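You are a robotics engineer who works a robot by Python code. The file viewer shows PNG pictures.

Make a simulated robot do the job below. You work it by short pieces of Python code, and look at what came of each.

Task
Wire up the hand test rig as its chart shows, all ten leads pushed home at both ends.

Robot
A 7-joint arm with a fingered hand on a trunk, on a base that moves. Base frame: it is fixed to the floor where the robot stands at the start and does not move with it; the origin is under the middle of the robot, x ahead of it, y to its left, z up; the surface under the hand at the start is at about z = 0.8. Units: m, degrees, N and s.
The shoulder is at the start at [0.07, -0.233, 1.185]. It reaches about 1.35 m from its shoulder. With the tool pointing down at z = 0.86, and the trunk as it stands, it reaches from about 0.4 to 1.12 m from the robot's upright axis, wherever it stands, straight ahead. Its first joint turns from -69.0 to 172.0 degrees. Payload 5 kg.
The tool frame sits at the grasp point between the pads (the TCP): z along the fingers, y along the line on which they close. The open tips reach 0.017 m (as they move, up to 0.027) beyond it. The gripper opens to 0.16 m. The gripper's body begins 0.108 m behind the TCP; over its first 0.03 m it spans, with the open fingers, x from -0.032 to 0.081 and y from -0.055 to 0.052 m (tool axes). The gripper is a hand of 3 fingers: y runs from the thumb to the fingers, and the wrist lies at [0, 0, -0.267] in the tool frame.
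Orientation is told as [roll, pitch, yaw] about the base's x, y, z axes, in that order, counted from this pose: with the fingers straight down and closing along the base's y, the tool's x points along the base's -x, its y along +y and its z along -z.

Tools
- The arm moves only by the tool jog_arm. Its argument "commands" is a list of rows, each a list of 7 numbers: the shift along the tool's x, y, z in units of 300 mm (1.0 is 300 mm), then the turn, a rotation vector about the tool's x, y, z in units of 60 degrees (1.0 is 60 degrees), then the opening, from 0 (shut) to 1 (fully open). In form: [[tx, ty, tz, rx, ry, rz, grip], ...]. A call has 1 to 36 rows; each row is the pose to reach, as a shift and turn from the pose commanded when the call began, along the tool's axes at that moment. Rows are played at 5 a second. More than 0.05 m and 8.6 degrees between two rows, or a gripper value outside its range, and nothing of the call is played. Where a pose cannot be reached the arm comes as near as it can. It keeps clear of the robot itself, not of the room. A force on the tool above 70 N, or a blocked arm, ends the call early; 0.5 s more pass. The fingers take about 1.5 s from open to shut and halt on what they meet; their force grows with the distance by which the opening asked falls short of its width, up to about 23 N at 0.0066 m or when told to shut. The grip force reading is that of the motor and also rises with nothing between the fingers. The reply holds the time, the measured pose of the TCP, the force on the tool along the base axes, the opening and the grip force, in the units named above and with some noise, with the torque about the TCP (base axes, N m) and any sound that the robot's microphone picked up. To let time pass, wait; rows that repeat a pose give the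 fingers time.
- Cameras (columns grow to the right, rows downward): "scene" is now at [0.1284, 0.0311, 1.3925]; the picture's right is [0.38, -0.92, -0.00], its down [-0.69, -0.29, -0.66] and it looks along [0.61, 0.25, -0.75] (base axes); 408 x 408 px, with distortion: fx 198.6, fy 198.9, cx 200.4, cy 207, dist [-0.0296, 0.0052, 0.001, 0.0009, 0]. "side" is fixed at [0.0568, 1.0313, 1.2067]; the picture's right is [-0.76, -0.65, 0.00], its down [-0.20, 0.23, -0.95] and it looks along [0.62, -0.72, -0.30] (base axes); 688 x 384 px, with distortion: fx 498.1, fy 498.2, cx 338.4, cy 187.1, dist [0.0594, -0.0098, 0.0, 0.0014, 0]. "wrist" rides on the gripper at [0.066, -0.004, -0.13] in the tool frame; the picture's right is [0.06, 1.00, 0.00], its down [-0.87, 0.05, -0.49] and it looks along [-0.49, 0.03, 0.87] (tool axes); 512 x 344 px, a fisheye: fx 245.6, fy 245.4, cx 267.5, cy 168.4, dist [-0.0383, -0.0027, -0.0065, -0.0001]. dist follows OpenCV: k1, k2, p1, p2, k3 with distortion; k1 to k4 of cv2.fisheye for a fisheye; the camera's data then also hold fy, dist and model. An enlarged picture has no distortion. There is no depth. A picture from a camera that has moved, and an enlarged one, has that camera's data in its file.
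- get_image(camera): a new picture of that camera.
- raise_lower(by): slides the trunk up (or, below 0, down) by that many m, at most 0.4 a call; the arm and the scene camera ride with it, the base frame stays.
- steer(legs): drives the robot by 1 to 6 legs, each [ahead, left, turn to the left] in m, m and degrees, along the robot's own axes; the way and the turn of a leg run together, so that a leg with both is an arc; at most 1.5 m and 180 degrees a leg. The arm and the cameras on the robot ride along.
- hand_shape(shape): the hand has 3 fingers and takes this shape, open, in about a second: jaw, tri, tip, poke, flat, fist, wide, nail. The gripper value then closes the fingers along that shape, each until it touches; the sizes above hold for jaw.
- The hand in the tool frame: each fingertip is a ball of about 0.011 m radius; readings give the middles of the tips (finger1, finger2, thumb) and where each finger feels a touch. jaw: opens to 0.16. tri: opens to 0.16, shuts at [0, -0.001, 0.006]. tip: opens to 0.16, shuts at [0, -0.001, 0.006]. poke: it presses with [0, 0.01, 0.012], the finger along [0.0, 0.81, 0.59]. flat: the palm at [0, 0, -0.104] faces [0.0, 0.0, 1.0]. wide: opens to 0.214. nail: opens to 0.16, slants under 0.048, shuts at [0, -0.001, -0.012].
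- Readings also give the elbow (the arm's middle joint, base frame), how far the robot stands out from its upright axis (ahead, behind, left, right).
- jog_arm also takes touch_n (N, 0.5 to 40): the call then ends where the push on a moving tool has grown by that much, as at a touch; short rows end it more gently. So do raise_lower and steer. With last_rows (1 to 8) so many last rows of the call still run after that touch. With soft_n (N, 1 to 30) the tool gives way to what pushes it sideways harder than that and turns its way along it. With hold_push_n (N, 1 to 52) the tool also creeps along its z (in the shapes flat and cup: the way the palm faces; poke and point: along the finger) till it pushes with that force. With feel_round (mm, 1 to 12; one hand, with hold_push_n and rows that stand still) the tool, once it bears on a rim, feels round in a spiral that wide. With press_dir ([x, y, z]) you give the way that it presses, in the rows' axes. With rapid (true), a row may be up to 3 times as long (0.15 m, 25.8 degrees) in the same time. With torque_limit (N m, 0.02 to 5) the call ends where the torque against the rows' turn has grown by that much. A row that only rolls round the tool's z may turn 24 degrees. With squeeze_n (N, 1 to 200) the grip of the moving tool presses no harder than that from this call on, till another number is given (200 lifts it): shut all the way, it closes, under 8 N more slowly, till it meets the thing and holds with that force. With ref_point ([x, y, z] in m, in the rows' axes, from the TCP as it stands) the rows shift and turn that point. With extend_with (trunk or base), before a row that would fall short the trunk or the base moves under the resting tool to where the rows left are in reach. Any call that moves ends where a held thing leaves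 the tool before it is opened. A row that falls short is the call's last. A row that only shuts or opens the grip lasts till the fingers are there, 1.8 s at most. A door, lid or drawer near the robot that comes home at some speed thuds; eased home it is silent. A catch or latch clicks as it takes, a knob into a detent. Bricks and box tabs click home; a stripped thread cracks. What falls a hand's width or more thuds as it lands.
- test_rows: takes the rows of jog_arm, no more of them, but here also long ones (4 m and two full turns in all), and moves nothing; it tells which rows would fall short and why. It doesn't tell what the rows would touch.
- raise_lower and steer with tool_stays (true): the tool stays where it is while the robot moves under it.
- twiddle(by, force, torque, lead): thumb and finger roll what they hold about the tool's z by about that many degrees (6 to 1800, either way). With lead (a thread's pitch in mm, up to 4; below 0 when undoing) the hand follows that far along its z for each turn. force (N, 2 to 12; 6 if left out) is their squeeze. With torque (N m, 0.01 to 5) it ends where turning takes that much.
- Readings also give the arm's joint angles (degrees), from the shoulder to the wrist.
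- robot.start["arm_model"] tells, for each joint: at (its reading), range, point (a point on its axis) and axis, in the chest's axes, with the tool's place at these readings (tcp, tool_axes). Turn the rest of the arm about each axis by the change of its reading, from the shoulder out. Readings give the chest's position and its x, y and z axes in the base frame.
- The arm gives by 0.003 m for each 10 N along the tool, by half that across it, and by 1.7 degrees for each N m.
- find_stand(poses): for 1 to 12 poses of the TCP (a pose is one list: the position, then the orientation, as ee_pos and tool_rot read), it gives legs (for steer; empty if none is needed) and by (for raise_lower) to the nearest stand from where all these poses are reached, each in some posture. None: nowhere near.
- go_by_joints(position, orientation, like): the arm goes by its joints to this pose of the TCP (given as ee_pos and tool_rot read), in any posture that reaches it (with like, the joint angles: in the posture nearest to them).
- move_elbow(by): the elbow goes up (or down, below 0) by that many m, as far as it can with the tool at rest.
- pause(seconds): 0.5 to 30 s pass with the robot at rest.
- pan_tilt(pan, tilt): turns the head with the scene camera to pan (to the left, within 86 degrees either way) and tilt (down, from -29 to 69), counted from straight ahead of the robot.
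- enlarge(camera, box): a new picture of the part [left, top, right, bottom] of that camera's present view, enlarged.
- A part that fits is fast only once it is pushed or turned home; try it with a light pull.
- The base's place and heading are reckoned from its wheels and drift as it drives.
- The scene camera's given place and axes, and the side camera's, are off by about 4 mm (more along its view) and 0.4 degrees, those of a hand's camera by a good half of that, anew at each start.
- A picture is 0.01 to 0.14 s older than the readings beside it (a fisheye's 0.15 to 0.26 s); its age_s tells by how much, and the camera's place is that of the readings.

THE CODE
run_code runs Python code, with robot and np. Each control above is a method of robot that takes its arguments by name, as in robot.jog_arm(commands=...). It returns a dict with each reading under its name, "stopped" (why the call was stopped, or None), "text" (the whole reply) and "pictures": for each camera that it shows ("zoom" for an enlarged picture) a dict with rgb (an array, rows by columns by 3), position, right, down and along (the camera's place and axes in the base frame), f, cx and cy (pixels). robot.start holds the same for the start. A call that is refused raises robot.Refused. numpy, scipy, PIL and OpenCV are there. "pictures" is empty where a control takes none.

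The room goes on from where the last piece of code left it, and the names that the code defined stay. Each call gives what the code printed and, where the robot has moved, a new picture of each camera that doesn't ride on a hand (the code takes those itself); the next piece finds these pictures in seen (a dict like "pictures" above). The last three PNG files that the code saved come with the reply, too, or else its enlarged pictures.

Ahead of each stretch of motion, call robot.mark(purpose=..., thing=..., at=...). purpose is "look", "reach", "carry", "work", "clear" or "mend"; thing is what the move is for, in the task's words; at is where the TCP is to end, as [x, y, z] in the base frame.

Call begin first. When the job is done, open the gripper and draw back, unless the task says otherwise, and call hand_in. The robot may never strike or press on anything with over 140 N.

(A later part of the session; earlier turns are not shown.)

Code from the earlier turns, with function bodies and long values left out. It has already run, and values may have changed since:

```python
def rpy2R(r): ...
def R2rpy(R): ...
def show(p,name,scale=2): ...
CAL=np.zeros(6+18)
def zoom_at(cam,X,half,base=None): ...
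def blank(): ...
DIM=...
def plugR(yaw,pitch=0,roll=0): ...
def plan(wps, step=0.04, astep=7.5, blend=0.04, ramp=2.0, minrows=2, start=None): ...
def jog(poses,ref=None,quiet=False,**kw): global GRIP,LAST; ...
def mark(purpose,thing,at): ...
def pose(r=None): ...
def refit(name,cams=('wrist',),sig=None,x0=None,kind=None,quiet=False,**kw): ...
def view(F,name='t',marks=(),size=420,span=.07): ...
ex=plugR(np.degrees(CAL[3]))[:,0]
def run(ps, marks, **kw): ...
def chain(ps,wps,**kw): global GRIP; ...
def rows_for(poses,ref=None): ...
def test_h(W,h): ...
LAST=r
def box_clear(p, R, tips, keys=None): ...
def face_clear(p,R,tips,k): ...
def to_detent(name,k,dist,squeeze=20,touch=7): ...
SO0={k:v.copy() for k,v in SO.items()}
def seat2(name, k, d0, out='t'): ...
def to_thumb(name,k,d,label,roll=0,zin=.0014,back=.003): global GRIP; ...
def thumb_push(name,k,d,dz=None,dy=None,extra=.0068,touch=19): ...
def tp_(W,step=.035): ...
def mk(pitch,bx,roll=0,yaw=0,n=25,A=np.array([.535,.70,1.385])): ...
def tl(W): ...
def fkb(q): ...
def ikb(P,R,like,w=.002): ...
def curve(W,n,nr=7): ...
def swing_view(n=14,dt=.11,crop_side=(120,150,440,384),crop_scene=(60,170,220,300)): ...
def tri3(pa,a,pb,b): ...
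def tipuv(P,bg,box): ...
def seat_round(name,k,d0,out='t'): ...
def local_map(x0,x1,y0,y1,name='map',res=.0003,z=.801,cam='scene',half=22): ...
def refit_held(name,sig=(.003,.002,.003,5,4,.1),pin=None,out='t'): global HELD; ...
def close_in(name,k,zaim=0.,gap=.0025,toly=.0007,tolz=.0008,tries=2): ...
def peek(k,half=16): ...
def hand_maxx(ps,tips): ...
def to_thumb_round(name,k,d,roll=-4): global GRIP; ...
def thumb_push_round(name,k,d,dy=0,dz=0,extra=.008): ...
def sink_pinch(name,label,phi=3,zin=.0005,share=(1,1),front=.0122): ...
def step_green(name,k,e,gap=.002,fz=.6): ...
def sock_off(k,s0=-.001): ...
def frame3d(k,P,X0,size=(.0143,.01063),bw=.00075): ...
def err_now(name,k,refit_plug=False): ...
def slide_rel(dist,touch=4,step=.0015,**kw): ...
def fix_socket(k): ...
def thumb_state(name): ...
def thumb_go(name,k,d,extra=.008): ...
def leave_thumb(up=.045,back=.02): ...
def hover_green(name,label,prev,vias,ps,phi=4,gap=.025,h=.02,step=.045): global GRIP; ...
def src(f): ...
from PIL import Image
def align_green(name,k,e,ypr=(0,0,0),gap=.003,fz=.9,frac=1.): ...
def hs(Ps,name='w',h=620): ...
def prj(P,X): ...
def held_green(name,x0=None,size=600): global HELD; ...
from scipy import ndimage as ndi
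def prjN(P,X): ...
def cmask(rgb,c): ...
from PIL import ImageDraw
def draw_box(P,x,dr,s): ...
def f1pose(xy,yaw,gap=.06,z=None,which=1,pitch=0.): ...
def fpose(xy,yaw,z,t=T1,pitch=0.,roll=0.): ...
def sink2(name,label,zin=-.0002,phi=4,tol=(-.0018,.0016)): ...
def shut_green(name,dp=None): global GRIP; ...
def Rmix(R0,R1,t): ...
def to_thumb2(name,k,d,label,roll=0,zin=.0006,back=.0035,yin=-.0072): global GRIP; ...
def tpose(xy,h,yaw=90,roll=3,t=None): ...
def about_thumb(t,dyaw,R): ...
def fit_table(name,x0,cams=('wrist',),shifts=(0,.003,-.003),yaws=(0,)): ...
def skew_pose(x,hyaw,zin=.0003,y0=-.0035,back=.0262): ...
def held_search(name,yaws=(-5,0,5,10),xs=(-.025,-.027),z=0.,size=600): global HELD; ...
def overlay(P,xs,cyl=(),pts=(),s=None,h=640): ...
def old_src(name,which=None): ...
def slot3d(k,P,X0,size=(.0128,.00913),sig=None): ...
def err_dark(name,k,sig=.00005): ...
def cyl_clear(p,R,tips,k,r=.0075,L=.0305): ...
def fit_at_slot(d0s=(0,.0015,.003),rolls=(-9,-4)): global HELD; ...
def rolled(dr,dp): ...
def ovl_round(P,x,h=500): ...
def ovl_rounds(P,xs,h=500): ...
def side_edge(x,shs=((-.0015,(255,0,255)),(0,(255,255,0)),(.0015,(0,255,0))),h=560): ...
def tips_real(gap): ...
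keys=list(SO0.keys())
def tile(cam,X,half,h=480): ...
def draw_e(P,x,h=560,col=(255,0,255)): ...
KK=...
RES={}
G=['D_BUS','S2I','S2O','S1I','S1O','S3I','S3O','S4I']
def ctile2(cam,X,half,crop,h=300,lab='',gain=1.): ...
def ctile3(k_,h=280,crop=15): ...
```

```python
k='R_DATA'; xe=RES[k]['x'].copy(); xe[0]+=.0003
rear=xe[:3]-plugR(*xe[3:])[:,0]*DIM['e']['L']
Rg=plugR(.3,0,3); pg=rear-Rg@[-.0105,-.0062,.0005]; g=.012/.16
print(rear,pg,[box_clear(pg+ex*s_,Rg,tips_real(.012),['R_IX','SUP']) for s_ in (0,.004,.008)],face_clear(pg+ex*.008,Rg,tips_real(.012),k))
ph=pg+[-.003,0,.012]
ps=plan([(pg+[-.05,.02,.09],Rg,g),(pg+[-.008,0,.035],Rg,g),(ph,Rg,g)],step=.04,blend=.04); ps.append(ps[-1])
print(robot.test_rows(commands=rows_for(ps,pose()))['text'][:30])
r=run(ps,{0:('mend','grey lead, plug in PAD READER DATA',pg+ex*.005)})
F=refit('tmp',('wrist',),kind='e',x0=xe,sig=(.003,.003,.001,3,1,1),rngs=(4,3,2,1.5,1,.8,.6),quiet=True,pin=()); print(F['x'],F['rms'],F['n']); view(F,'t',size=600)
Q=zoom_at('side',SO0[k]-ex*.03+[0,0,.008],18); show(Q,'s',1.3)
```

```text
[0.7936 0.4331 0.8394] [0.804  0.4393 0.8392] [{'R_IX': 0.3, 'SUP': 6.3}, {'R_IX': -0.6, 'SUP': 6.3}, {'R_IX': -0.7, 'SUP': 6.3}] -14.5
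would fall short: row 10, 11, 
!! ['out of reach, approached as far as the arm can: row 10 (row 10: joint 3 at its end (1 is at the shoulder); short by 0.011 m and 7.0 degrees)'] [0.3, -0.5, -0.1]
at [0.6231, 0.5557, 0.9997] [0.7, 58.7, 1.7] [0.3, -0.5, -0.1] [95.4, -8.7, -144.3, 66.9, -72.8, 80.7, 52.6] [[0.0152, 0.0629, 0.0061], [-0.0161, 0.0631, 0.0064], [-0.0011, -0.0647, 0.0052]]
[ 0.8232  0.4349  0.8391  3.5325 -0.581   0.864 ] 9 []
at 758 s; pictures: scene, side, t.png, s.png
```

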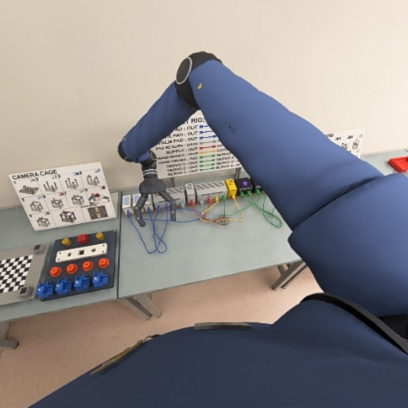

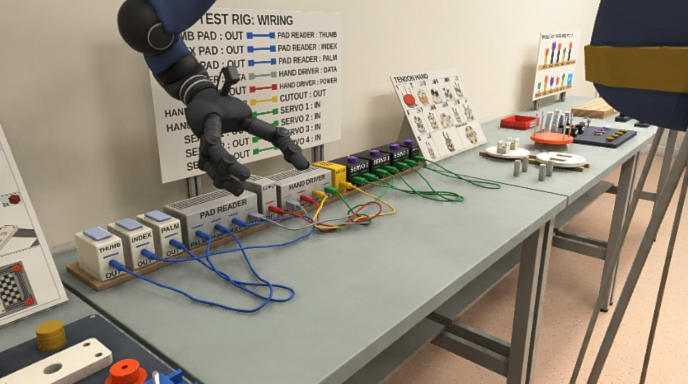

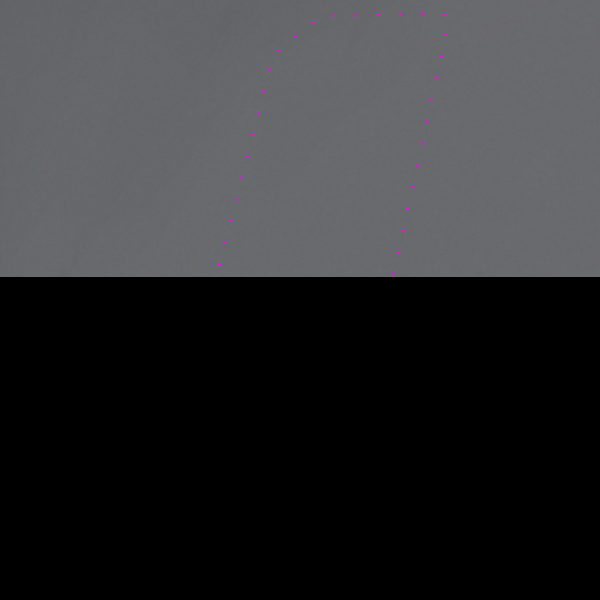

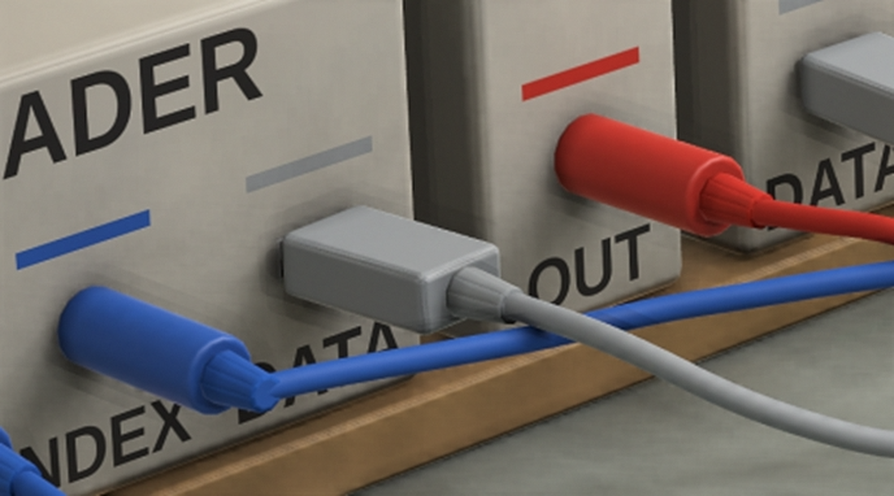

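```python
Rg=plugR(.3,0,3)@rpy2R([0,0,0]); pg=rear-Rg@[-.0105,-.0062,.0005]; g=.012/.16
print(R2rpy(Rg),rear,pg,[box_clear(pg+ex*s_,Rg,tips_real(.012),['R_IX','SUP']) for s_ in (0,.004,.008)],face_clear(pg+ex*.008,Rg,tips_real(.012),k))
ph=pg+[-.003,0,.012]; GRIP=LAST['finger_gap']/.16; print(GRIP,LAST['text'])
ps=plan([(pg+[-.05,.02,.09],Rg,g),(pg+[-.008,0,.035],Rg,g),(ph,Rg,g)],step=.04,astep=6.5,blend=.04); ps.append(ps[-1])
for q,Q,gg in ps: print(q,np.round(R2rpy(Q)),round(gg,2),'wrist',q-Q[:,2]*.267)
print(robot.test_rows(commands=rows_for(ps,pose()))['text']); blank()
```

```text
[3.  0.  0.3] [0.7936 0.4331 0.8394] [0.783  0.4392 0.8402] [{'R_IX': 4.2, 'SUP': 5.4}, {'R_IX': 4.2, 'SUP': 4.4}, {'R_IX': 4.2, 'SUP': 3.1}] 5.5
0.6593749999999999 time_s: 758.3
ee_pos: [0.6231, 0.5557, 0.9997]
tool_rot: [0.7, 58.7, 1.7]
ft_force: [0.3, -0.5, -0.1]
torque: [0.01, -0.05, 0.01]
finger_gap: 0.1055
grasp_force: 0.1
shape: nail
fingertips: [[0.0152, 0.0629, 0.0061], [-0.0161, 0.0631, 0.0064], [-0.0011, -0.0647, 0.0052]]
joint angles: [95.4, -8.7, -144.3, 66.9, -72.8, 80.7, 52.6]
elbow: [0.6263, 0.3662, 1.5023]
out of reach, approached as far as the arm can: row 10 (row 10: joint 3 at its end (1 is at the shoulder); short by 0.011 m and 7.0 degrees)
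joints allow a turn about the tool's z of: [130.0, -230.0]
trunk travel left (down, up): [-0.868, 0.072]
robot x, y, heading: [-0.0003, 0.4932, 0.0]
stands out: [0.91, 0.28, 0.28, 0.314]
chest position: [0.0117, 0.4908, 1.4799]
chest axes: [[1.0, 0.0041, -0.0054], [-0.004, 1.0, 0.0011], [0.0054, -0.0011, 1.0]]
head pan, tilt: [-11.9, 52.0]
[0.6259 0.5519 0.9967] [ 1. 57.  2.] 0.64 wrist [0.8503 0.5551 1.1414]
[0.6347 0.5443 0.9913] [ 1. 53.  2.] 0.6 wrist [0.8465 0.546  1.1538]
[0.6463 0.5342 0.9841] [ 1. 46.  2.] 0.54 wrist [0.8394 0.5341 1.1685]
[0.6579 0.5242 0.9769] [ 1. 40.  1.] 0.47 wrist [0.83   0.5221 1.181 ]
[0.6695 0.5142 0.9697] [ 2. 34.  1.] 0.41 wrist [0.8186 0.5101 1.1911]
[0.6811 0.5041 0.9625] [ 2. 28.  1.] 0.35 wrist [0.8054 0.4981 1.1987]
[0.6927 0.4941 0.9553] [ 2. 22.  1.] 0.29 wrist [0.7908 0.4862 1.2035]
[0.7043 0.4841 0.9481] [ 2. 15.  1.] 0.23 wrist [0.775  0.4743 1.2053]
[0.7159 0.474  0.9409] [3. 9. 1.] 0.17 wrist [0.7584 0.4625 1.2042]
[0.7281 0.4639 0.9324] [3. 3. 0.] 0.1 wrist [0.7437 0.4508 1.1986]
[0.7452 0.4536 0.9139] [3. 0. 0.] 0.07 wrist [0.7466 0.4397 1.1806]
[0.7669 0.4431 0.8859] [3. 0. 0.] 0.07 wrist [0.767  0.4291 1.1525]
[0.7781 0.4392 0.8612] [3. 0. 0.] 0.07 wrist [0.7781 0.4252 1.1279]
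[0.78   0.4392 0.8522] [3. 0. 0.] 0.07 wrist [0.7801 0.4252 1.1189]
[0.78   0.4392 0.8522] [3. 0. 0.] 0.07 wrist [0.7801 0.4252 1.1189]
every row is in reach
fingertips at the last pose, as now bent (base frame): [[0.765, 0.503, 0.851], [0.795, 0.503, 0.851], [0.781, 0.376, 0.845]]
at 758 s; pictures: scene, side, z.png
```

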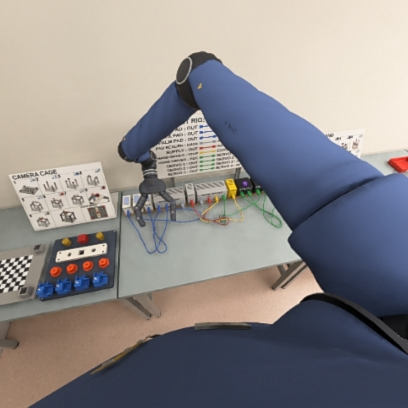

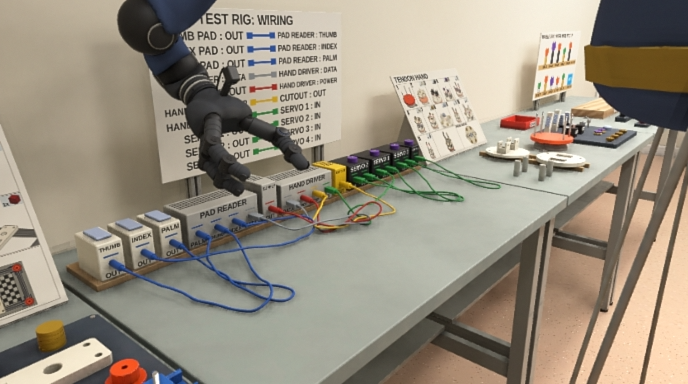

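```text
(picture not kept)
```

```python
r=run(ps,{0:('mend','grey lead, plug in PAD READER DATA',pg+ex*.005)})
F=refit('tmp',('wrist',),kind='e',x0=xe,sig=(.003,.003,.001,3,1,1),rngs=(4,3,2,1.5,1,.8,.6),quiet=True,pin=()); print(F['x'],F['rms'],F['n']); view(F,'t',size=600)
Q=zoom_at('side',SO0[k]-ex*.03+[0,0,.008],18); show(Q,'s',1.3)
```

```text
at [0.7836, 0.4402, 0.8565] [3.0, -0.1, 0.3] [-0.4, -0.4, -0.2] [91.8, 17.8, -127.0, 89.1, -50.7, 2.8, 71.5] [[0.0153, 0.0157, -0.0123], [-0.0151, 0.016, -0.013], [0.0005, -0.0182, -0.0133]]
[ 0.8245  0.4351  0.8409  4.6565 -1.9751 -0.0219] 0.2555333907493851 [(0, 0, 82)]
at 762 s; pictures: scene, side, t.png, s.png
```

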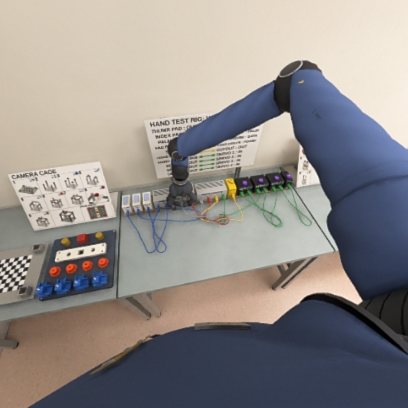

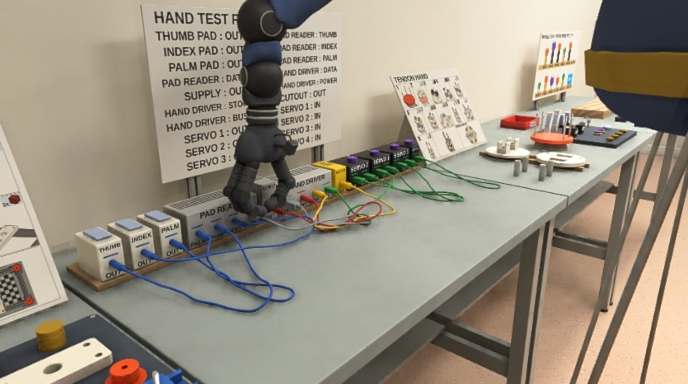

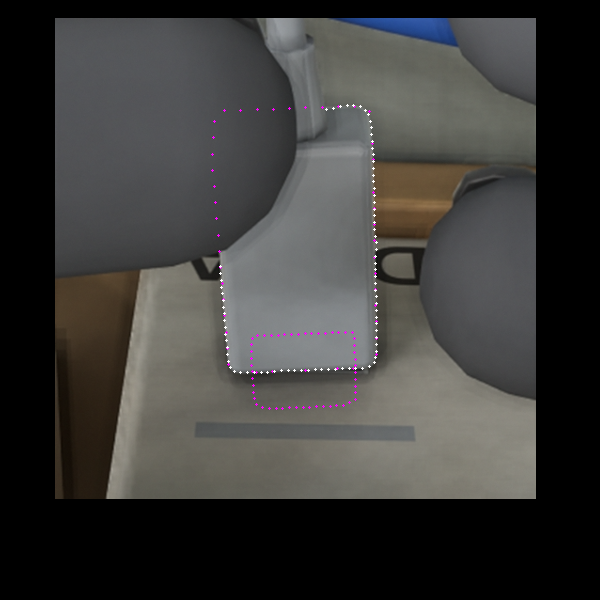

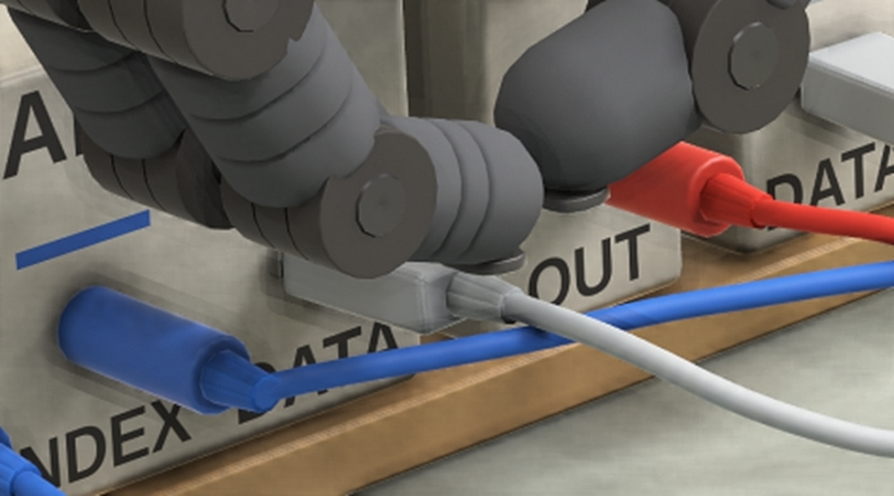

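```python
p,R=pose(); x=F['x'].copy(); x[4]=-.6
rear2=x[:3]-plugR(*x[3:])[:,0]*DIM['e']['L']; pg2=rear2-R@[-.0105,-.0062,.0005]; print(p,pg2,rear2)
ps=[(np.r_[pg2[:2],pg2[2]+z],R,g) for z in (.010,.005,.0015,0,0)]
r=jog(ps,touch_n=3)
F=refit('tmp',('wrist',),kind='e',x0=F['x'],sig=(.003,.003,.002,3,1,1),rngs=(3,2,1.5,1,.8,.6),quiet=True,pin=()); print(F['x'],F['rms'],F['n']); view(F,'t',size=600)
def thumb_state_e(x):
    p,R=pose(); rear=x[:3]-plugR(*x[3:])[:,0]*DIM['e']['L']; h=R.T@(rear-p); th=np.array(LAST['fingertips'][2])
    return np.array([-h[0]-.0065,(th[2]+.0113)-(h[2]-.005),h[1]-(th[1]+.008)])
print(thumb_state_e(F['x'])*1e3, thumb_state_e(xe)*1e3)
Q=zoom_at('side',SO0[k]-ex*.03+[0,0,.004],14); show(Q,'s',1.3)
```

```text
[0.7823 0.4409 0.8554] [0.7843 0.4388 0.8421] [0.7948 0.4327 0.8412]
  ee_pos: [0.7824, 0.4401, 0.84] | tool_rot: [3.0, -0.1, 0.3] | ft_force: [-0.2, 0.7, 0.5] | torque: [0.01, 0.03, -0.01] | finger_gap: 0.0116 | grasp_force: 0.1 | fingertips: [[0.0153, 0.0157, -0.0123], [-0.0151, 0.016, -0.013], [0.0005, -0.0182, -0.0133]] | joint angles: [90.6, 17.6, -127.2, 87.9, -50.2, 2.5, 70.7] | joints allow a turn about the tool's z of: [110.0, -250.0]
[ 0.8237  0.4355  0.8382  4.88   -2.3461 -0.2657] 0.13920181420175032 [(0, 0, 90)]
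[3.2446 3.2262 4.0467] [2.6989 3.1764 4.1276]
at 763 s; pictures: scene, side, t.png, s.png
```

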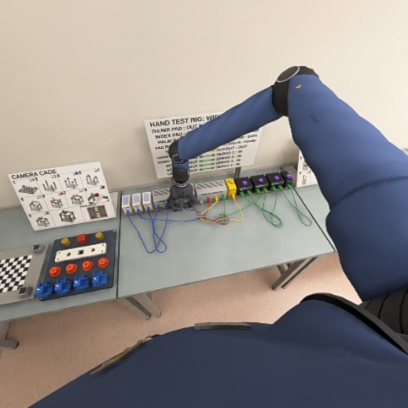

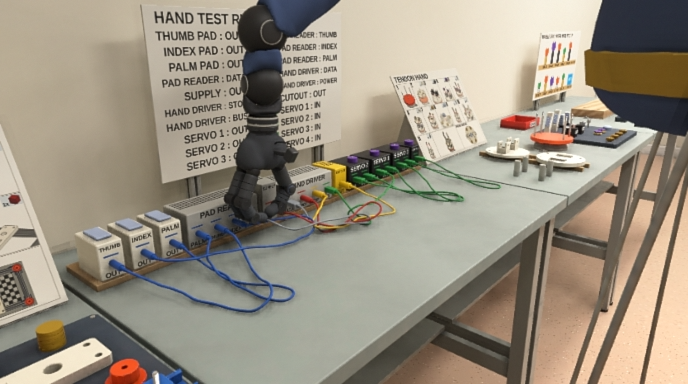

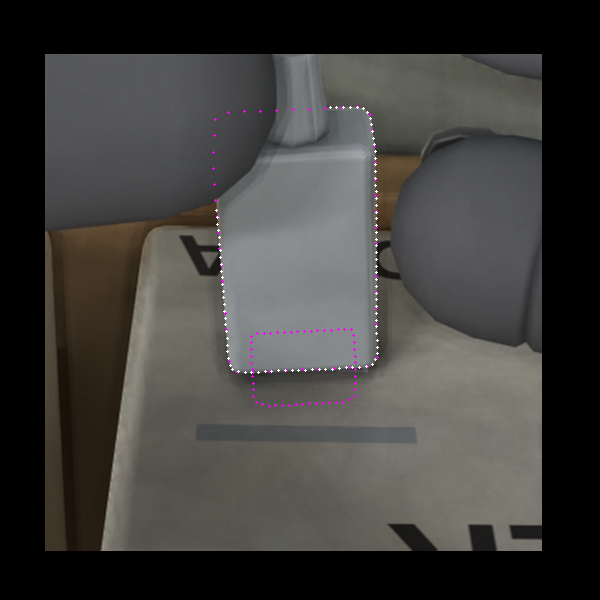

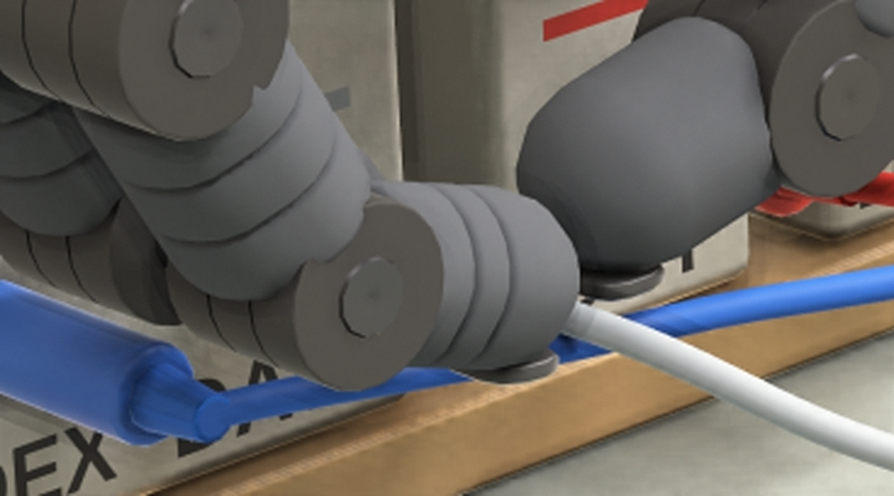

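```python
p,R=pose(); tot=.0115; n=6
mark('work','grey lead, plug in PAD READER DATA',p+ex*.005)
ps=[(p+ex*tot*(i+1)/n+[0,.0005,0],R,g) for i in range(n)]; ps.append(ps[-1])
r=jog(ps,touch_n=16)
F=refit('tmp',('wrist',),kind='e',x0=np.r_[SO0[k],1,0,0],sig=(.003,.003,.002,3,1,1),rngs=(3,2,1.5,1,.8,.6),quiet=True,pin=()); print(F['x'],F['rms'],F['n']); view(F,'t',size=600)
```

```text
ee_pos: [0.7881, 0.4397, 0.8411] | tool_rot: [3.1, 0.4, 0.2] | ft_force: [-1.6, -0.1, -0.7] | torque: [0.0, 0.01, -0.01] | finger_gap: 0.0116 | grasp_force: 0.1 | fingertips: [[0.0153, 0.0157, -0.0123], [-0.0151, 0.016, -0.013], [0.0005, -0.0182, -0.0133]] | touch: [-, -, [-0.0069, -0.0096, -0.0016]] | joint angles: [89.7, 17.1, -127.3, 86.1, -50.0, 3.0, 69.9] | joints allow a turn about the tool's z of: [110.0, -250.0] | stopped in row 7: the force on the tool changed by as much as was asked; the commanded pose now lies on the row's line, as far along as the tool got
[ 0.8233  0.4334  0.8396  3.1498 -1.1359 -0.2741] 0.19386540941646152 [(0, 0, 85)]
at 765 s; pictures: scene, side, t.png
```

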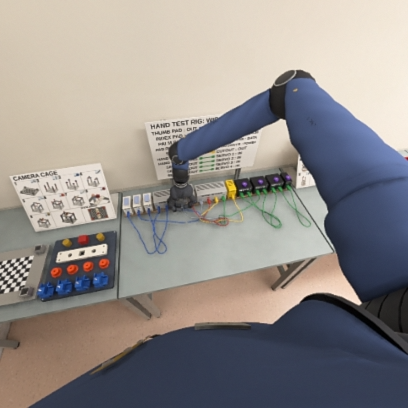

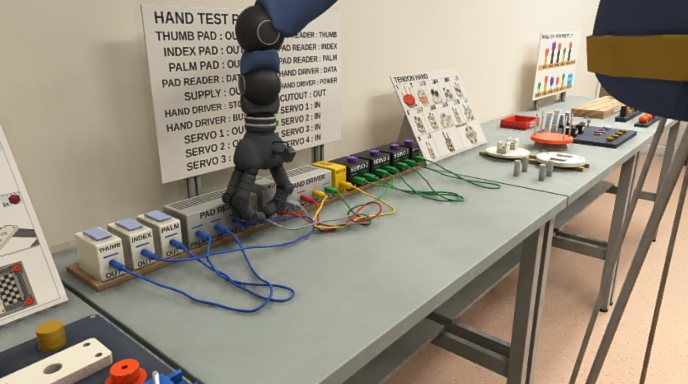

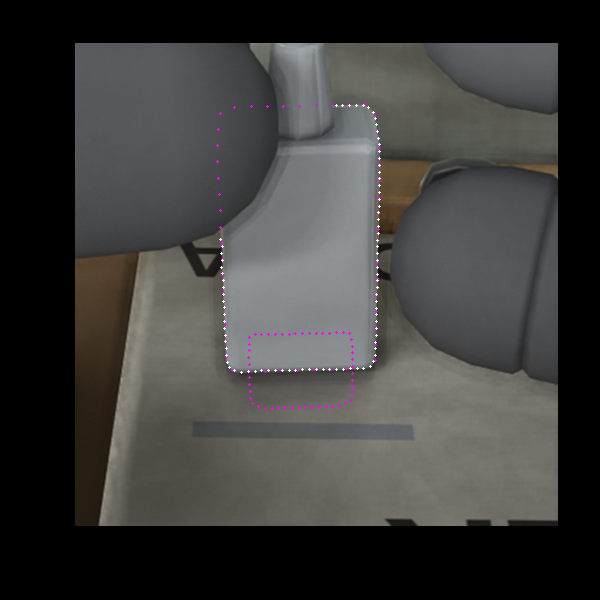

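```python
from scipy.ndimage import map_coordinates
def face_img(P,k_,hy=.018,z0=-.010,z1=.022,res=.00005):
    ey=plugR(np.degrees(CAL[3]))[:,1]; ys=np.arange(hy,-hy,-res); zs=np.arange(z1,z0,-res)
    X=SO0[k_]+ys[None,:,None]*ey+zs[:,None,None]*np.array([0,0,1.]); U=prjN(P,X.reshape(-1,3))
    a=np.stack([map_coordinates(P['rgb'][...,c].astype(float),[U[:,1],U[:,0]],order=1) for c in range(3)],-1).reshape(len(zs),len(ys),3)
    return a,ys,zs
Pw=zoom_at('wrist',SO0[k]+[0,0,.006],32); a,ys,zs=face_img(Pw,k)
Ps=zoom_at('side',SO0['D_POW']+[0,0,.006],10); b,_,_=face_img(Ps,'D_POW')
Image.fromarray(np.hstack([a,b]).astype('uint8')).save('a.png')
# stripe height over the socket, from the red stripe
red=b[...,0]-b[...,1]; m=(red>60)&(zs[:,None]>.009); zc=(zs[:,None]*m).sum()/m.sum(); yc=(ys[None]*m).sum()/m.sum(); print('stripe over socket',zc*1e3,yc*1e3)
gr=a.mean(2); bl=a[...,2]-a[...,0]
for y_ in (.005,0,-.005,-.008):
    j=np.argmin(abs(ys-y_)); pr=ndi.gaussian_filter1d(bl[:,j-15:j+15].mean(1),3); dg=np.gradient(pr); pg_=np.gradient(ndi.gaussian_filter1d(gr[:,j-15:j+15].mean(1),2))
    s_=zs>.009; zt=zs[s_][np.argmax(dg[s_])]; zb=zs[s_][np.argmin(dg[s_])]; t_=(zs<.009)&(zs>-.002); ze=zs[t_][np.argmax(pg_[t_])]
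    c=np.array(Pw['position']); tn=(c[2]-.844)/(SO0[k][0]-c[0]); zrel=ze-((zt+zb)/2-zc)
    print(y_,'stripe',zt*1e3,zb*1e3,'edge',ze*1e3,'rel',zrel*1e3,'gap',(.005-zrel)/tn*1e3,tn)
```

```text
stripe over socket 13.307941340337221 0.2274017032786999
0.005 stripe 15.149999999999803 12.59999999999973 edge 3.1499999999994586 rel 2.5829413403369132 gap 1.977903484860354 1.2220306390904299
0 stripe 15.149999999999803 12.59999999999973 edge 3.499999999999469 rel 2.932941340336923 gap 1.6914949540067263 1.2220306390904299
-0.005 stripe 15.0999999999998 12.549999999999727 edge 3.7999999999994776 rel 3.2829413403369334 gap 1.4050864231530984 1.2220306390904299
-0.008 stripe 15.149999999999803 12.549999999999727 edge 4.049999999999485 rel 3.5079413403369397 gap 1.2209666533186232 1.2220306390904299
at 765 s; pictures: a.png
```

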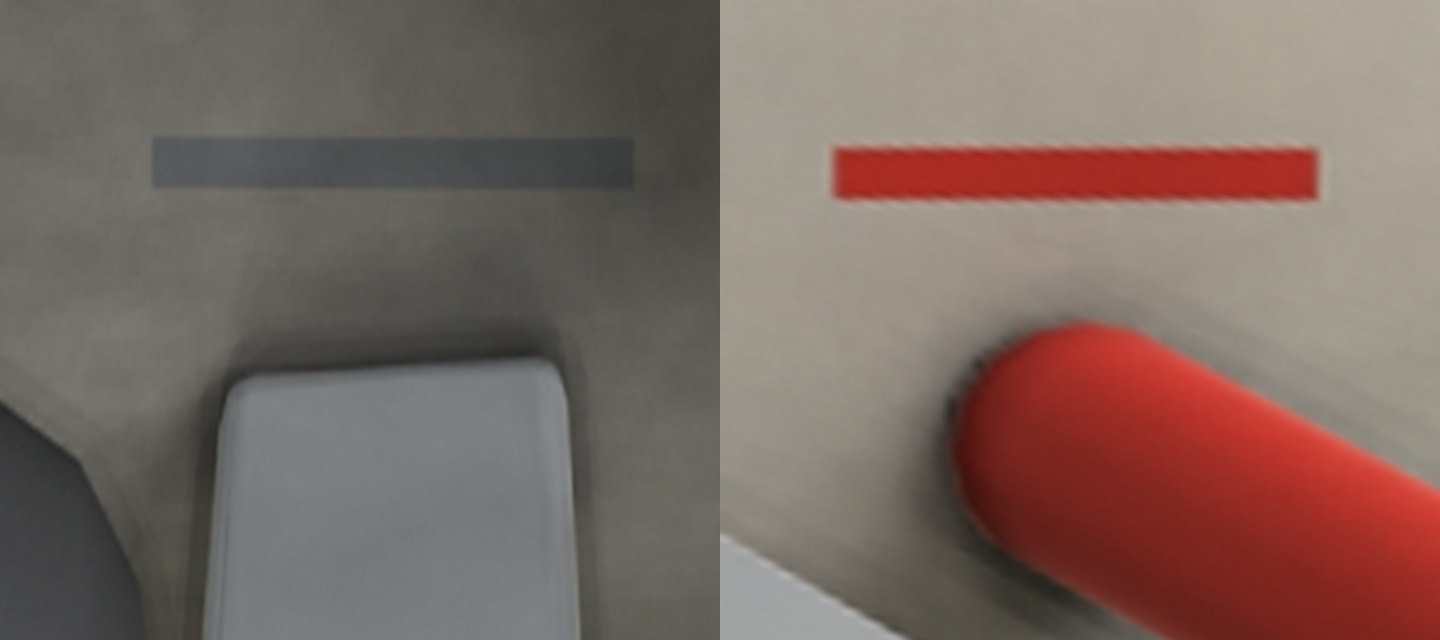

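```python
def gap_e():
    Pw=zoom_at('wrist',SO0[k]+[0,0,.006],32); a,ys,zs=face_img(Pw,k); gr=a.mean(2); bl=a[...,2]-a[...,0]; o=[]
    for y_ in (.004,0,-.004,-.007):
        j=np.argmin(abs(ys-y_)); dg=np.gradient(ndi.gaussian_filter1d(bl[:,j-15:j+15].mean(1),3)); pg_=np.gradient(ndi.gaussian_filter1d(gr[:,j-15:j+15].mean(1),2))
        s_=zs>.009; zt=zs[s_][np.argmax(dg[s_])]; zb=zs[s_][np.argmin(dg[s_])]; t_=(zs<.009)&(zs>-.002); ze=zs[t_][np.argmax(pg_[t_])]
        c=np.array(Pw['position']); tn=(c[2]-.844)/(SO0[k][0]-c[0]); o.append((.005-(ze-((zt+zb)/2-zc)))/tn*1e3)
    Image.fromarray(a.astype('uint8')).save('a.png'); return np.round(o,2)
print('before',gap_e())
p,R=pose(); tot=.0085; n=5
ps=[(p+ex*tot*(i+1)/n+[0,.0005,-.0005],R,g) for i in range(n)]; ps+=[ps[-1]]*2
r=jog(ps,touch_n=28); print('loaded',gap_e())
show(zoom_at('wrist',SO0[k]-ex*.015,45),'w',1)
```

```text
before [1.86 1.67 1.49 1.24]
  ee_pos: [0.7908, 0.4401, 0.8388] | tool_rot: [2.8, 0.6, 0.0] | ft_force: [-24.1, -0.7, 3.1] | mean force: [-23.91, -0.95, 3.22] | torque: [-0.02, -0.06, -0.26] | finger_gap: 0.0123 | grasp_force: 0.1 | fingertips: [[0.0153, 0.0157, -0.0123], [-0.0151, 0.016, -0.013], [0.0006, -0.0173, -0.0143]] | touch: [-, -, [-0.0067, -0.0091, -0.0034]] | joint angles: [89.4, 16.9, -127.2, 85.2, -50.3, 3.7, 69.6] | joints allow a turn about the tool's z of: [120.0, -250.0]
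loaded [1.47 1.35 1.15 1.03]
at 767 s; pictures: scene, side, a.png, w.png
```

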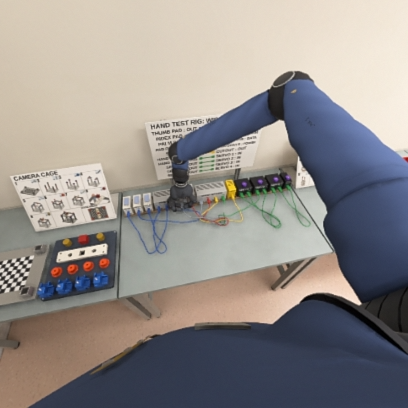

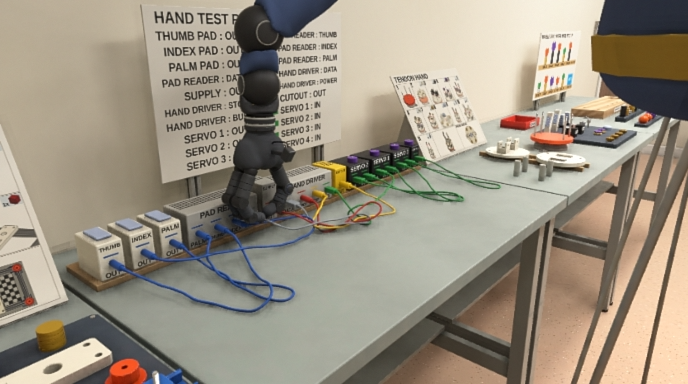

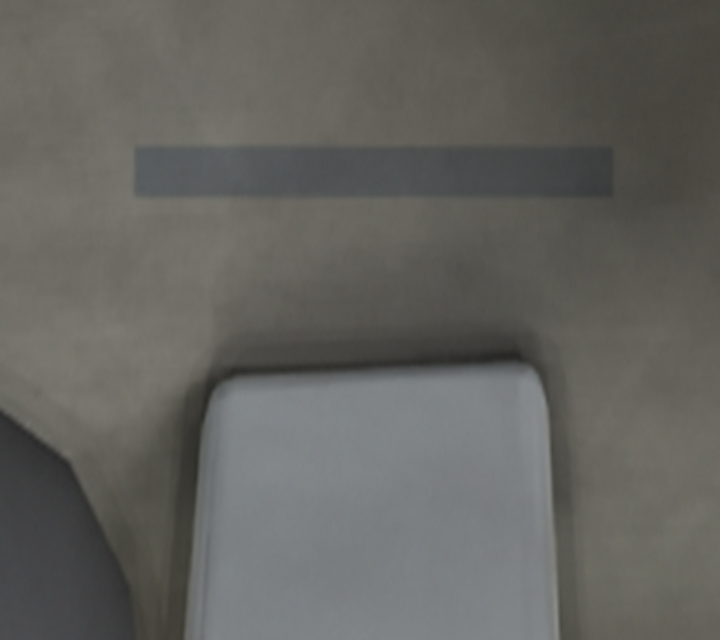

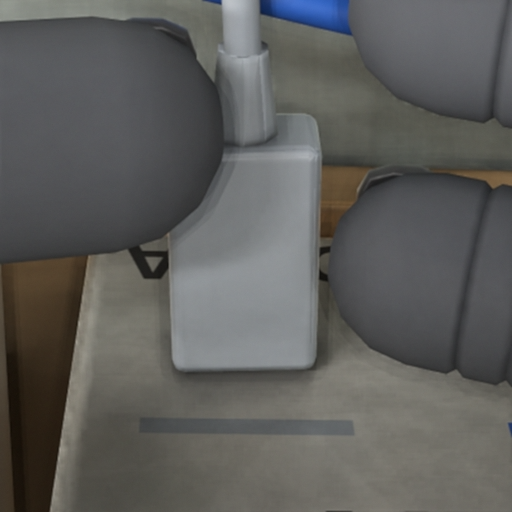

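```python
p,R=pose()
ps0=[(p-ex*.002,R,g),(p-ex*.007+[0,-.001,.003],R,g),(p-ex*.010+[0,-.001,.014],R,g)]
pe=np.array([.56,.56,1.03]); Re=rpy2R([0,0,0])
ps=chain(ps0,[(p+[-.035,0,.075],R,.15),(pe,Re,1.0)],step=.04,blend=.04); ps.append(ps[-1])
t_=robot.test_rows(commands=rows_for(ps))['text']; print(t_); assert t_.startswith('every row')
mark('clear','grey lead, plug in PAD READER DATA',pe); r=jog(ps)
tile([ctile3(k_) for k_ in KK],'a',4)
tile([ctile2('side',SO0[k_]+[0,.006,.002],6,14,lab=k_,gain=1.2) for k_ in G],'b',4)
A=zoom_at('side',[.72,.40,.83],100); show(A,'c',1.7)
```

```text
every row is in reach
fingertips at the last pose, as now bent (base frame): [[0.545, 0.577, 1.042], [0.575, 0.577, 1.042], [0.56, 0.543, 1.044]]
  ee_pos: [0.5583, 0.5605, 1.0314] | tool_rot: [0.3, -0.6, 0.0] | ft_force: [0.9, -0.3, -0.1] | torque: [0.0, 0.02, -0.01] | finger_gap: 0.1595 | grasp_force: 0.0 | fingertips: [[0.0151, 0.089, 0.0067], [-0.0153, 0.0892, 0.0063], [0.0006, -0.0911, 0.0046]] | joint angles: [101.4, 10.9, -116.4, 119.4, -63.6, -2.5, 105.7] | joints allow a turn about the tool's z of: [70.0, -280.0]
at 770 s; pictures: scene, side, a.png, b.png, c.png
```

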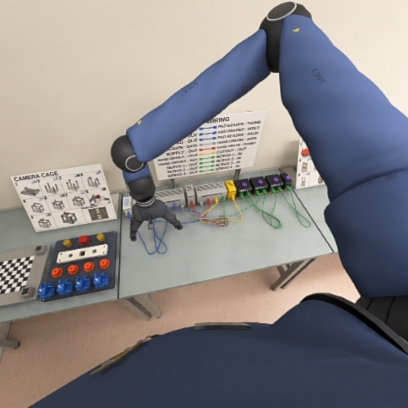

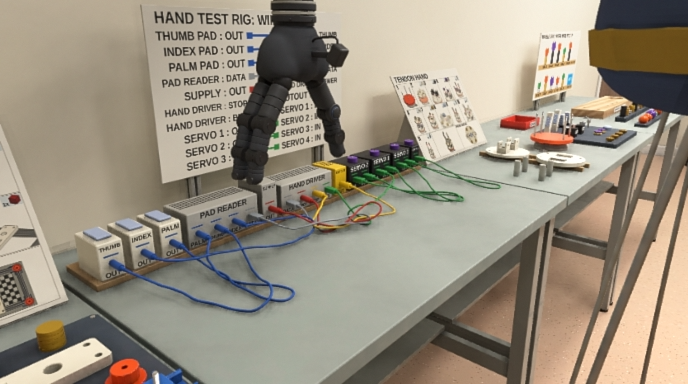

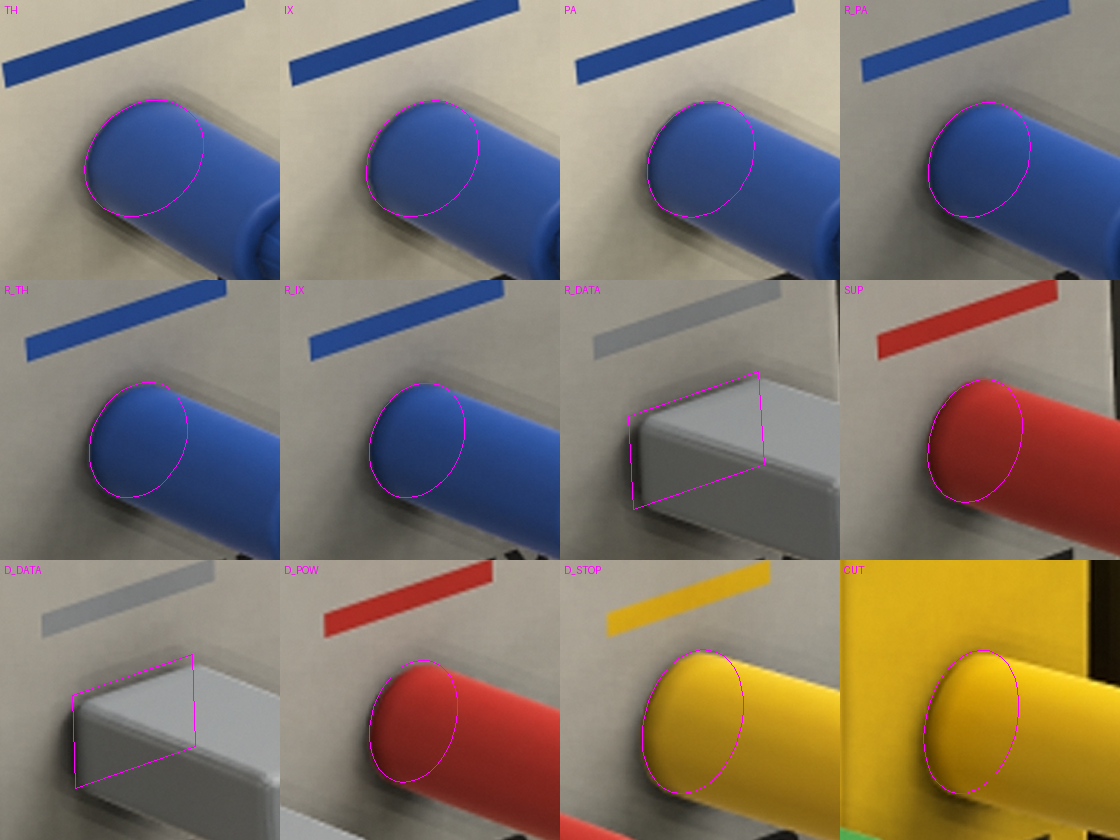

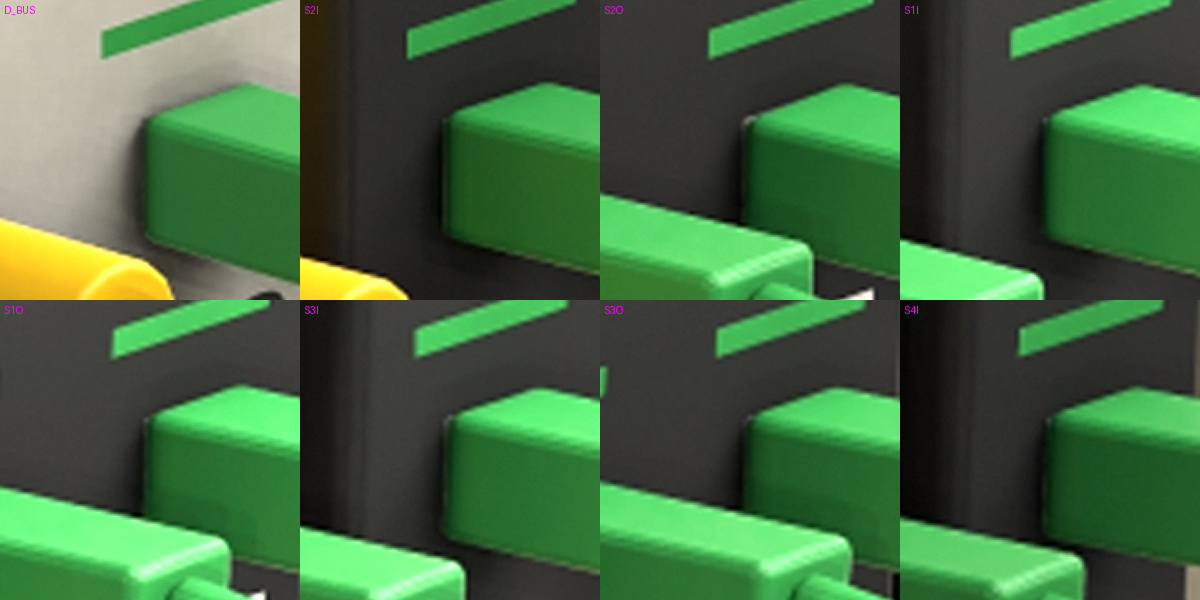

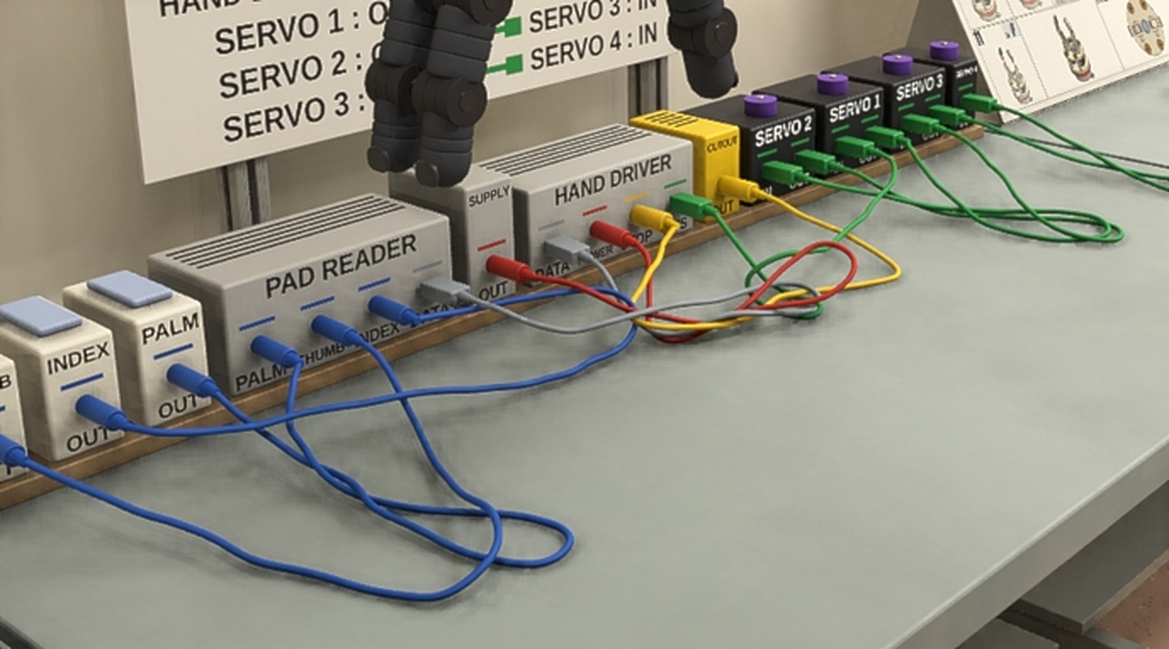

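```python
A=zoom_at('scene',[.69,-.01,.805],20); show(A,'a',2.2)
B=zoom_at('side',[.69,-.01,.81],26); show(B,'b',1.7)
```

```text
at 770 s; pictures: a.png, b.png
```

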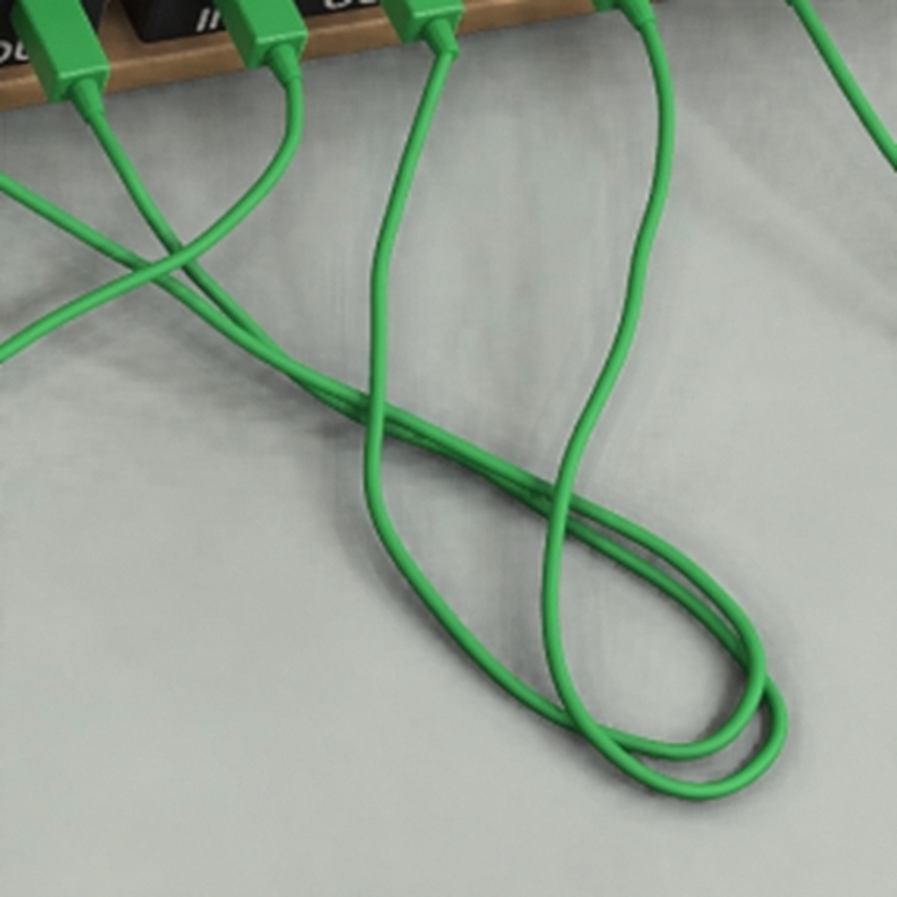

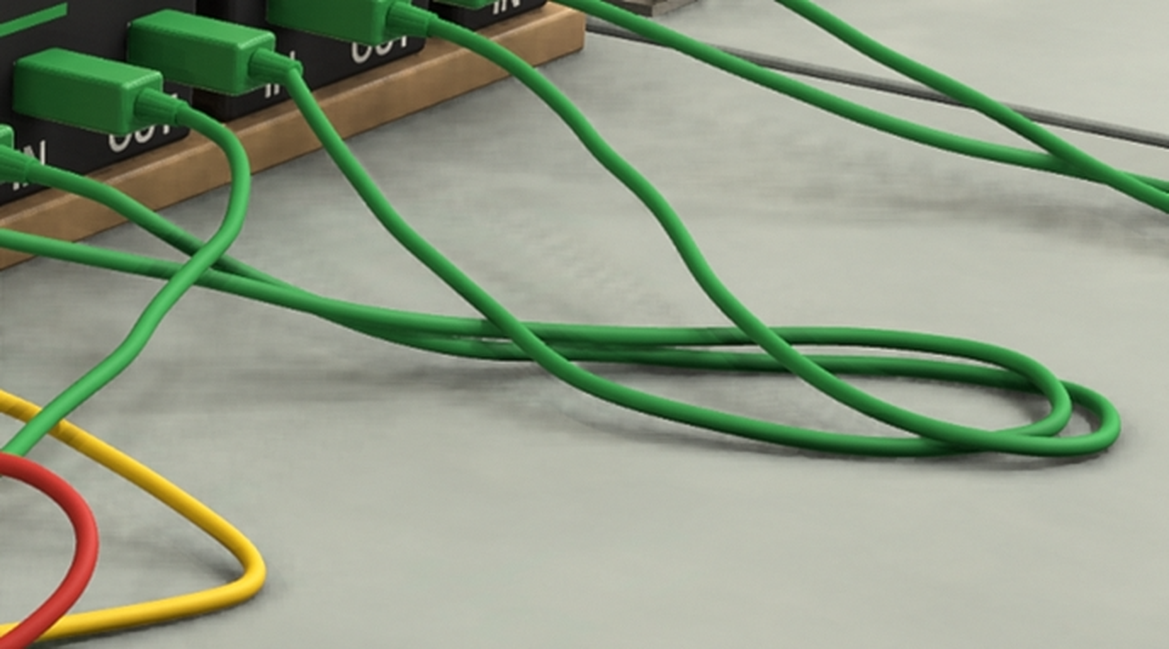

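Request:
hand_in()

```text
Handed in.
```

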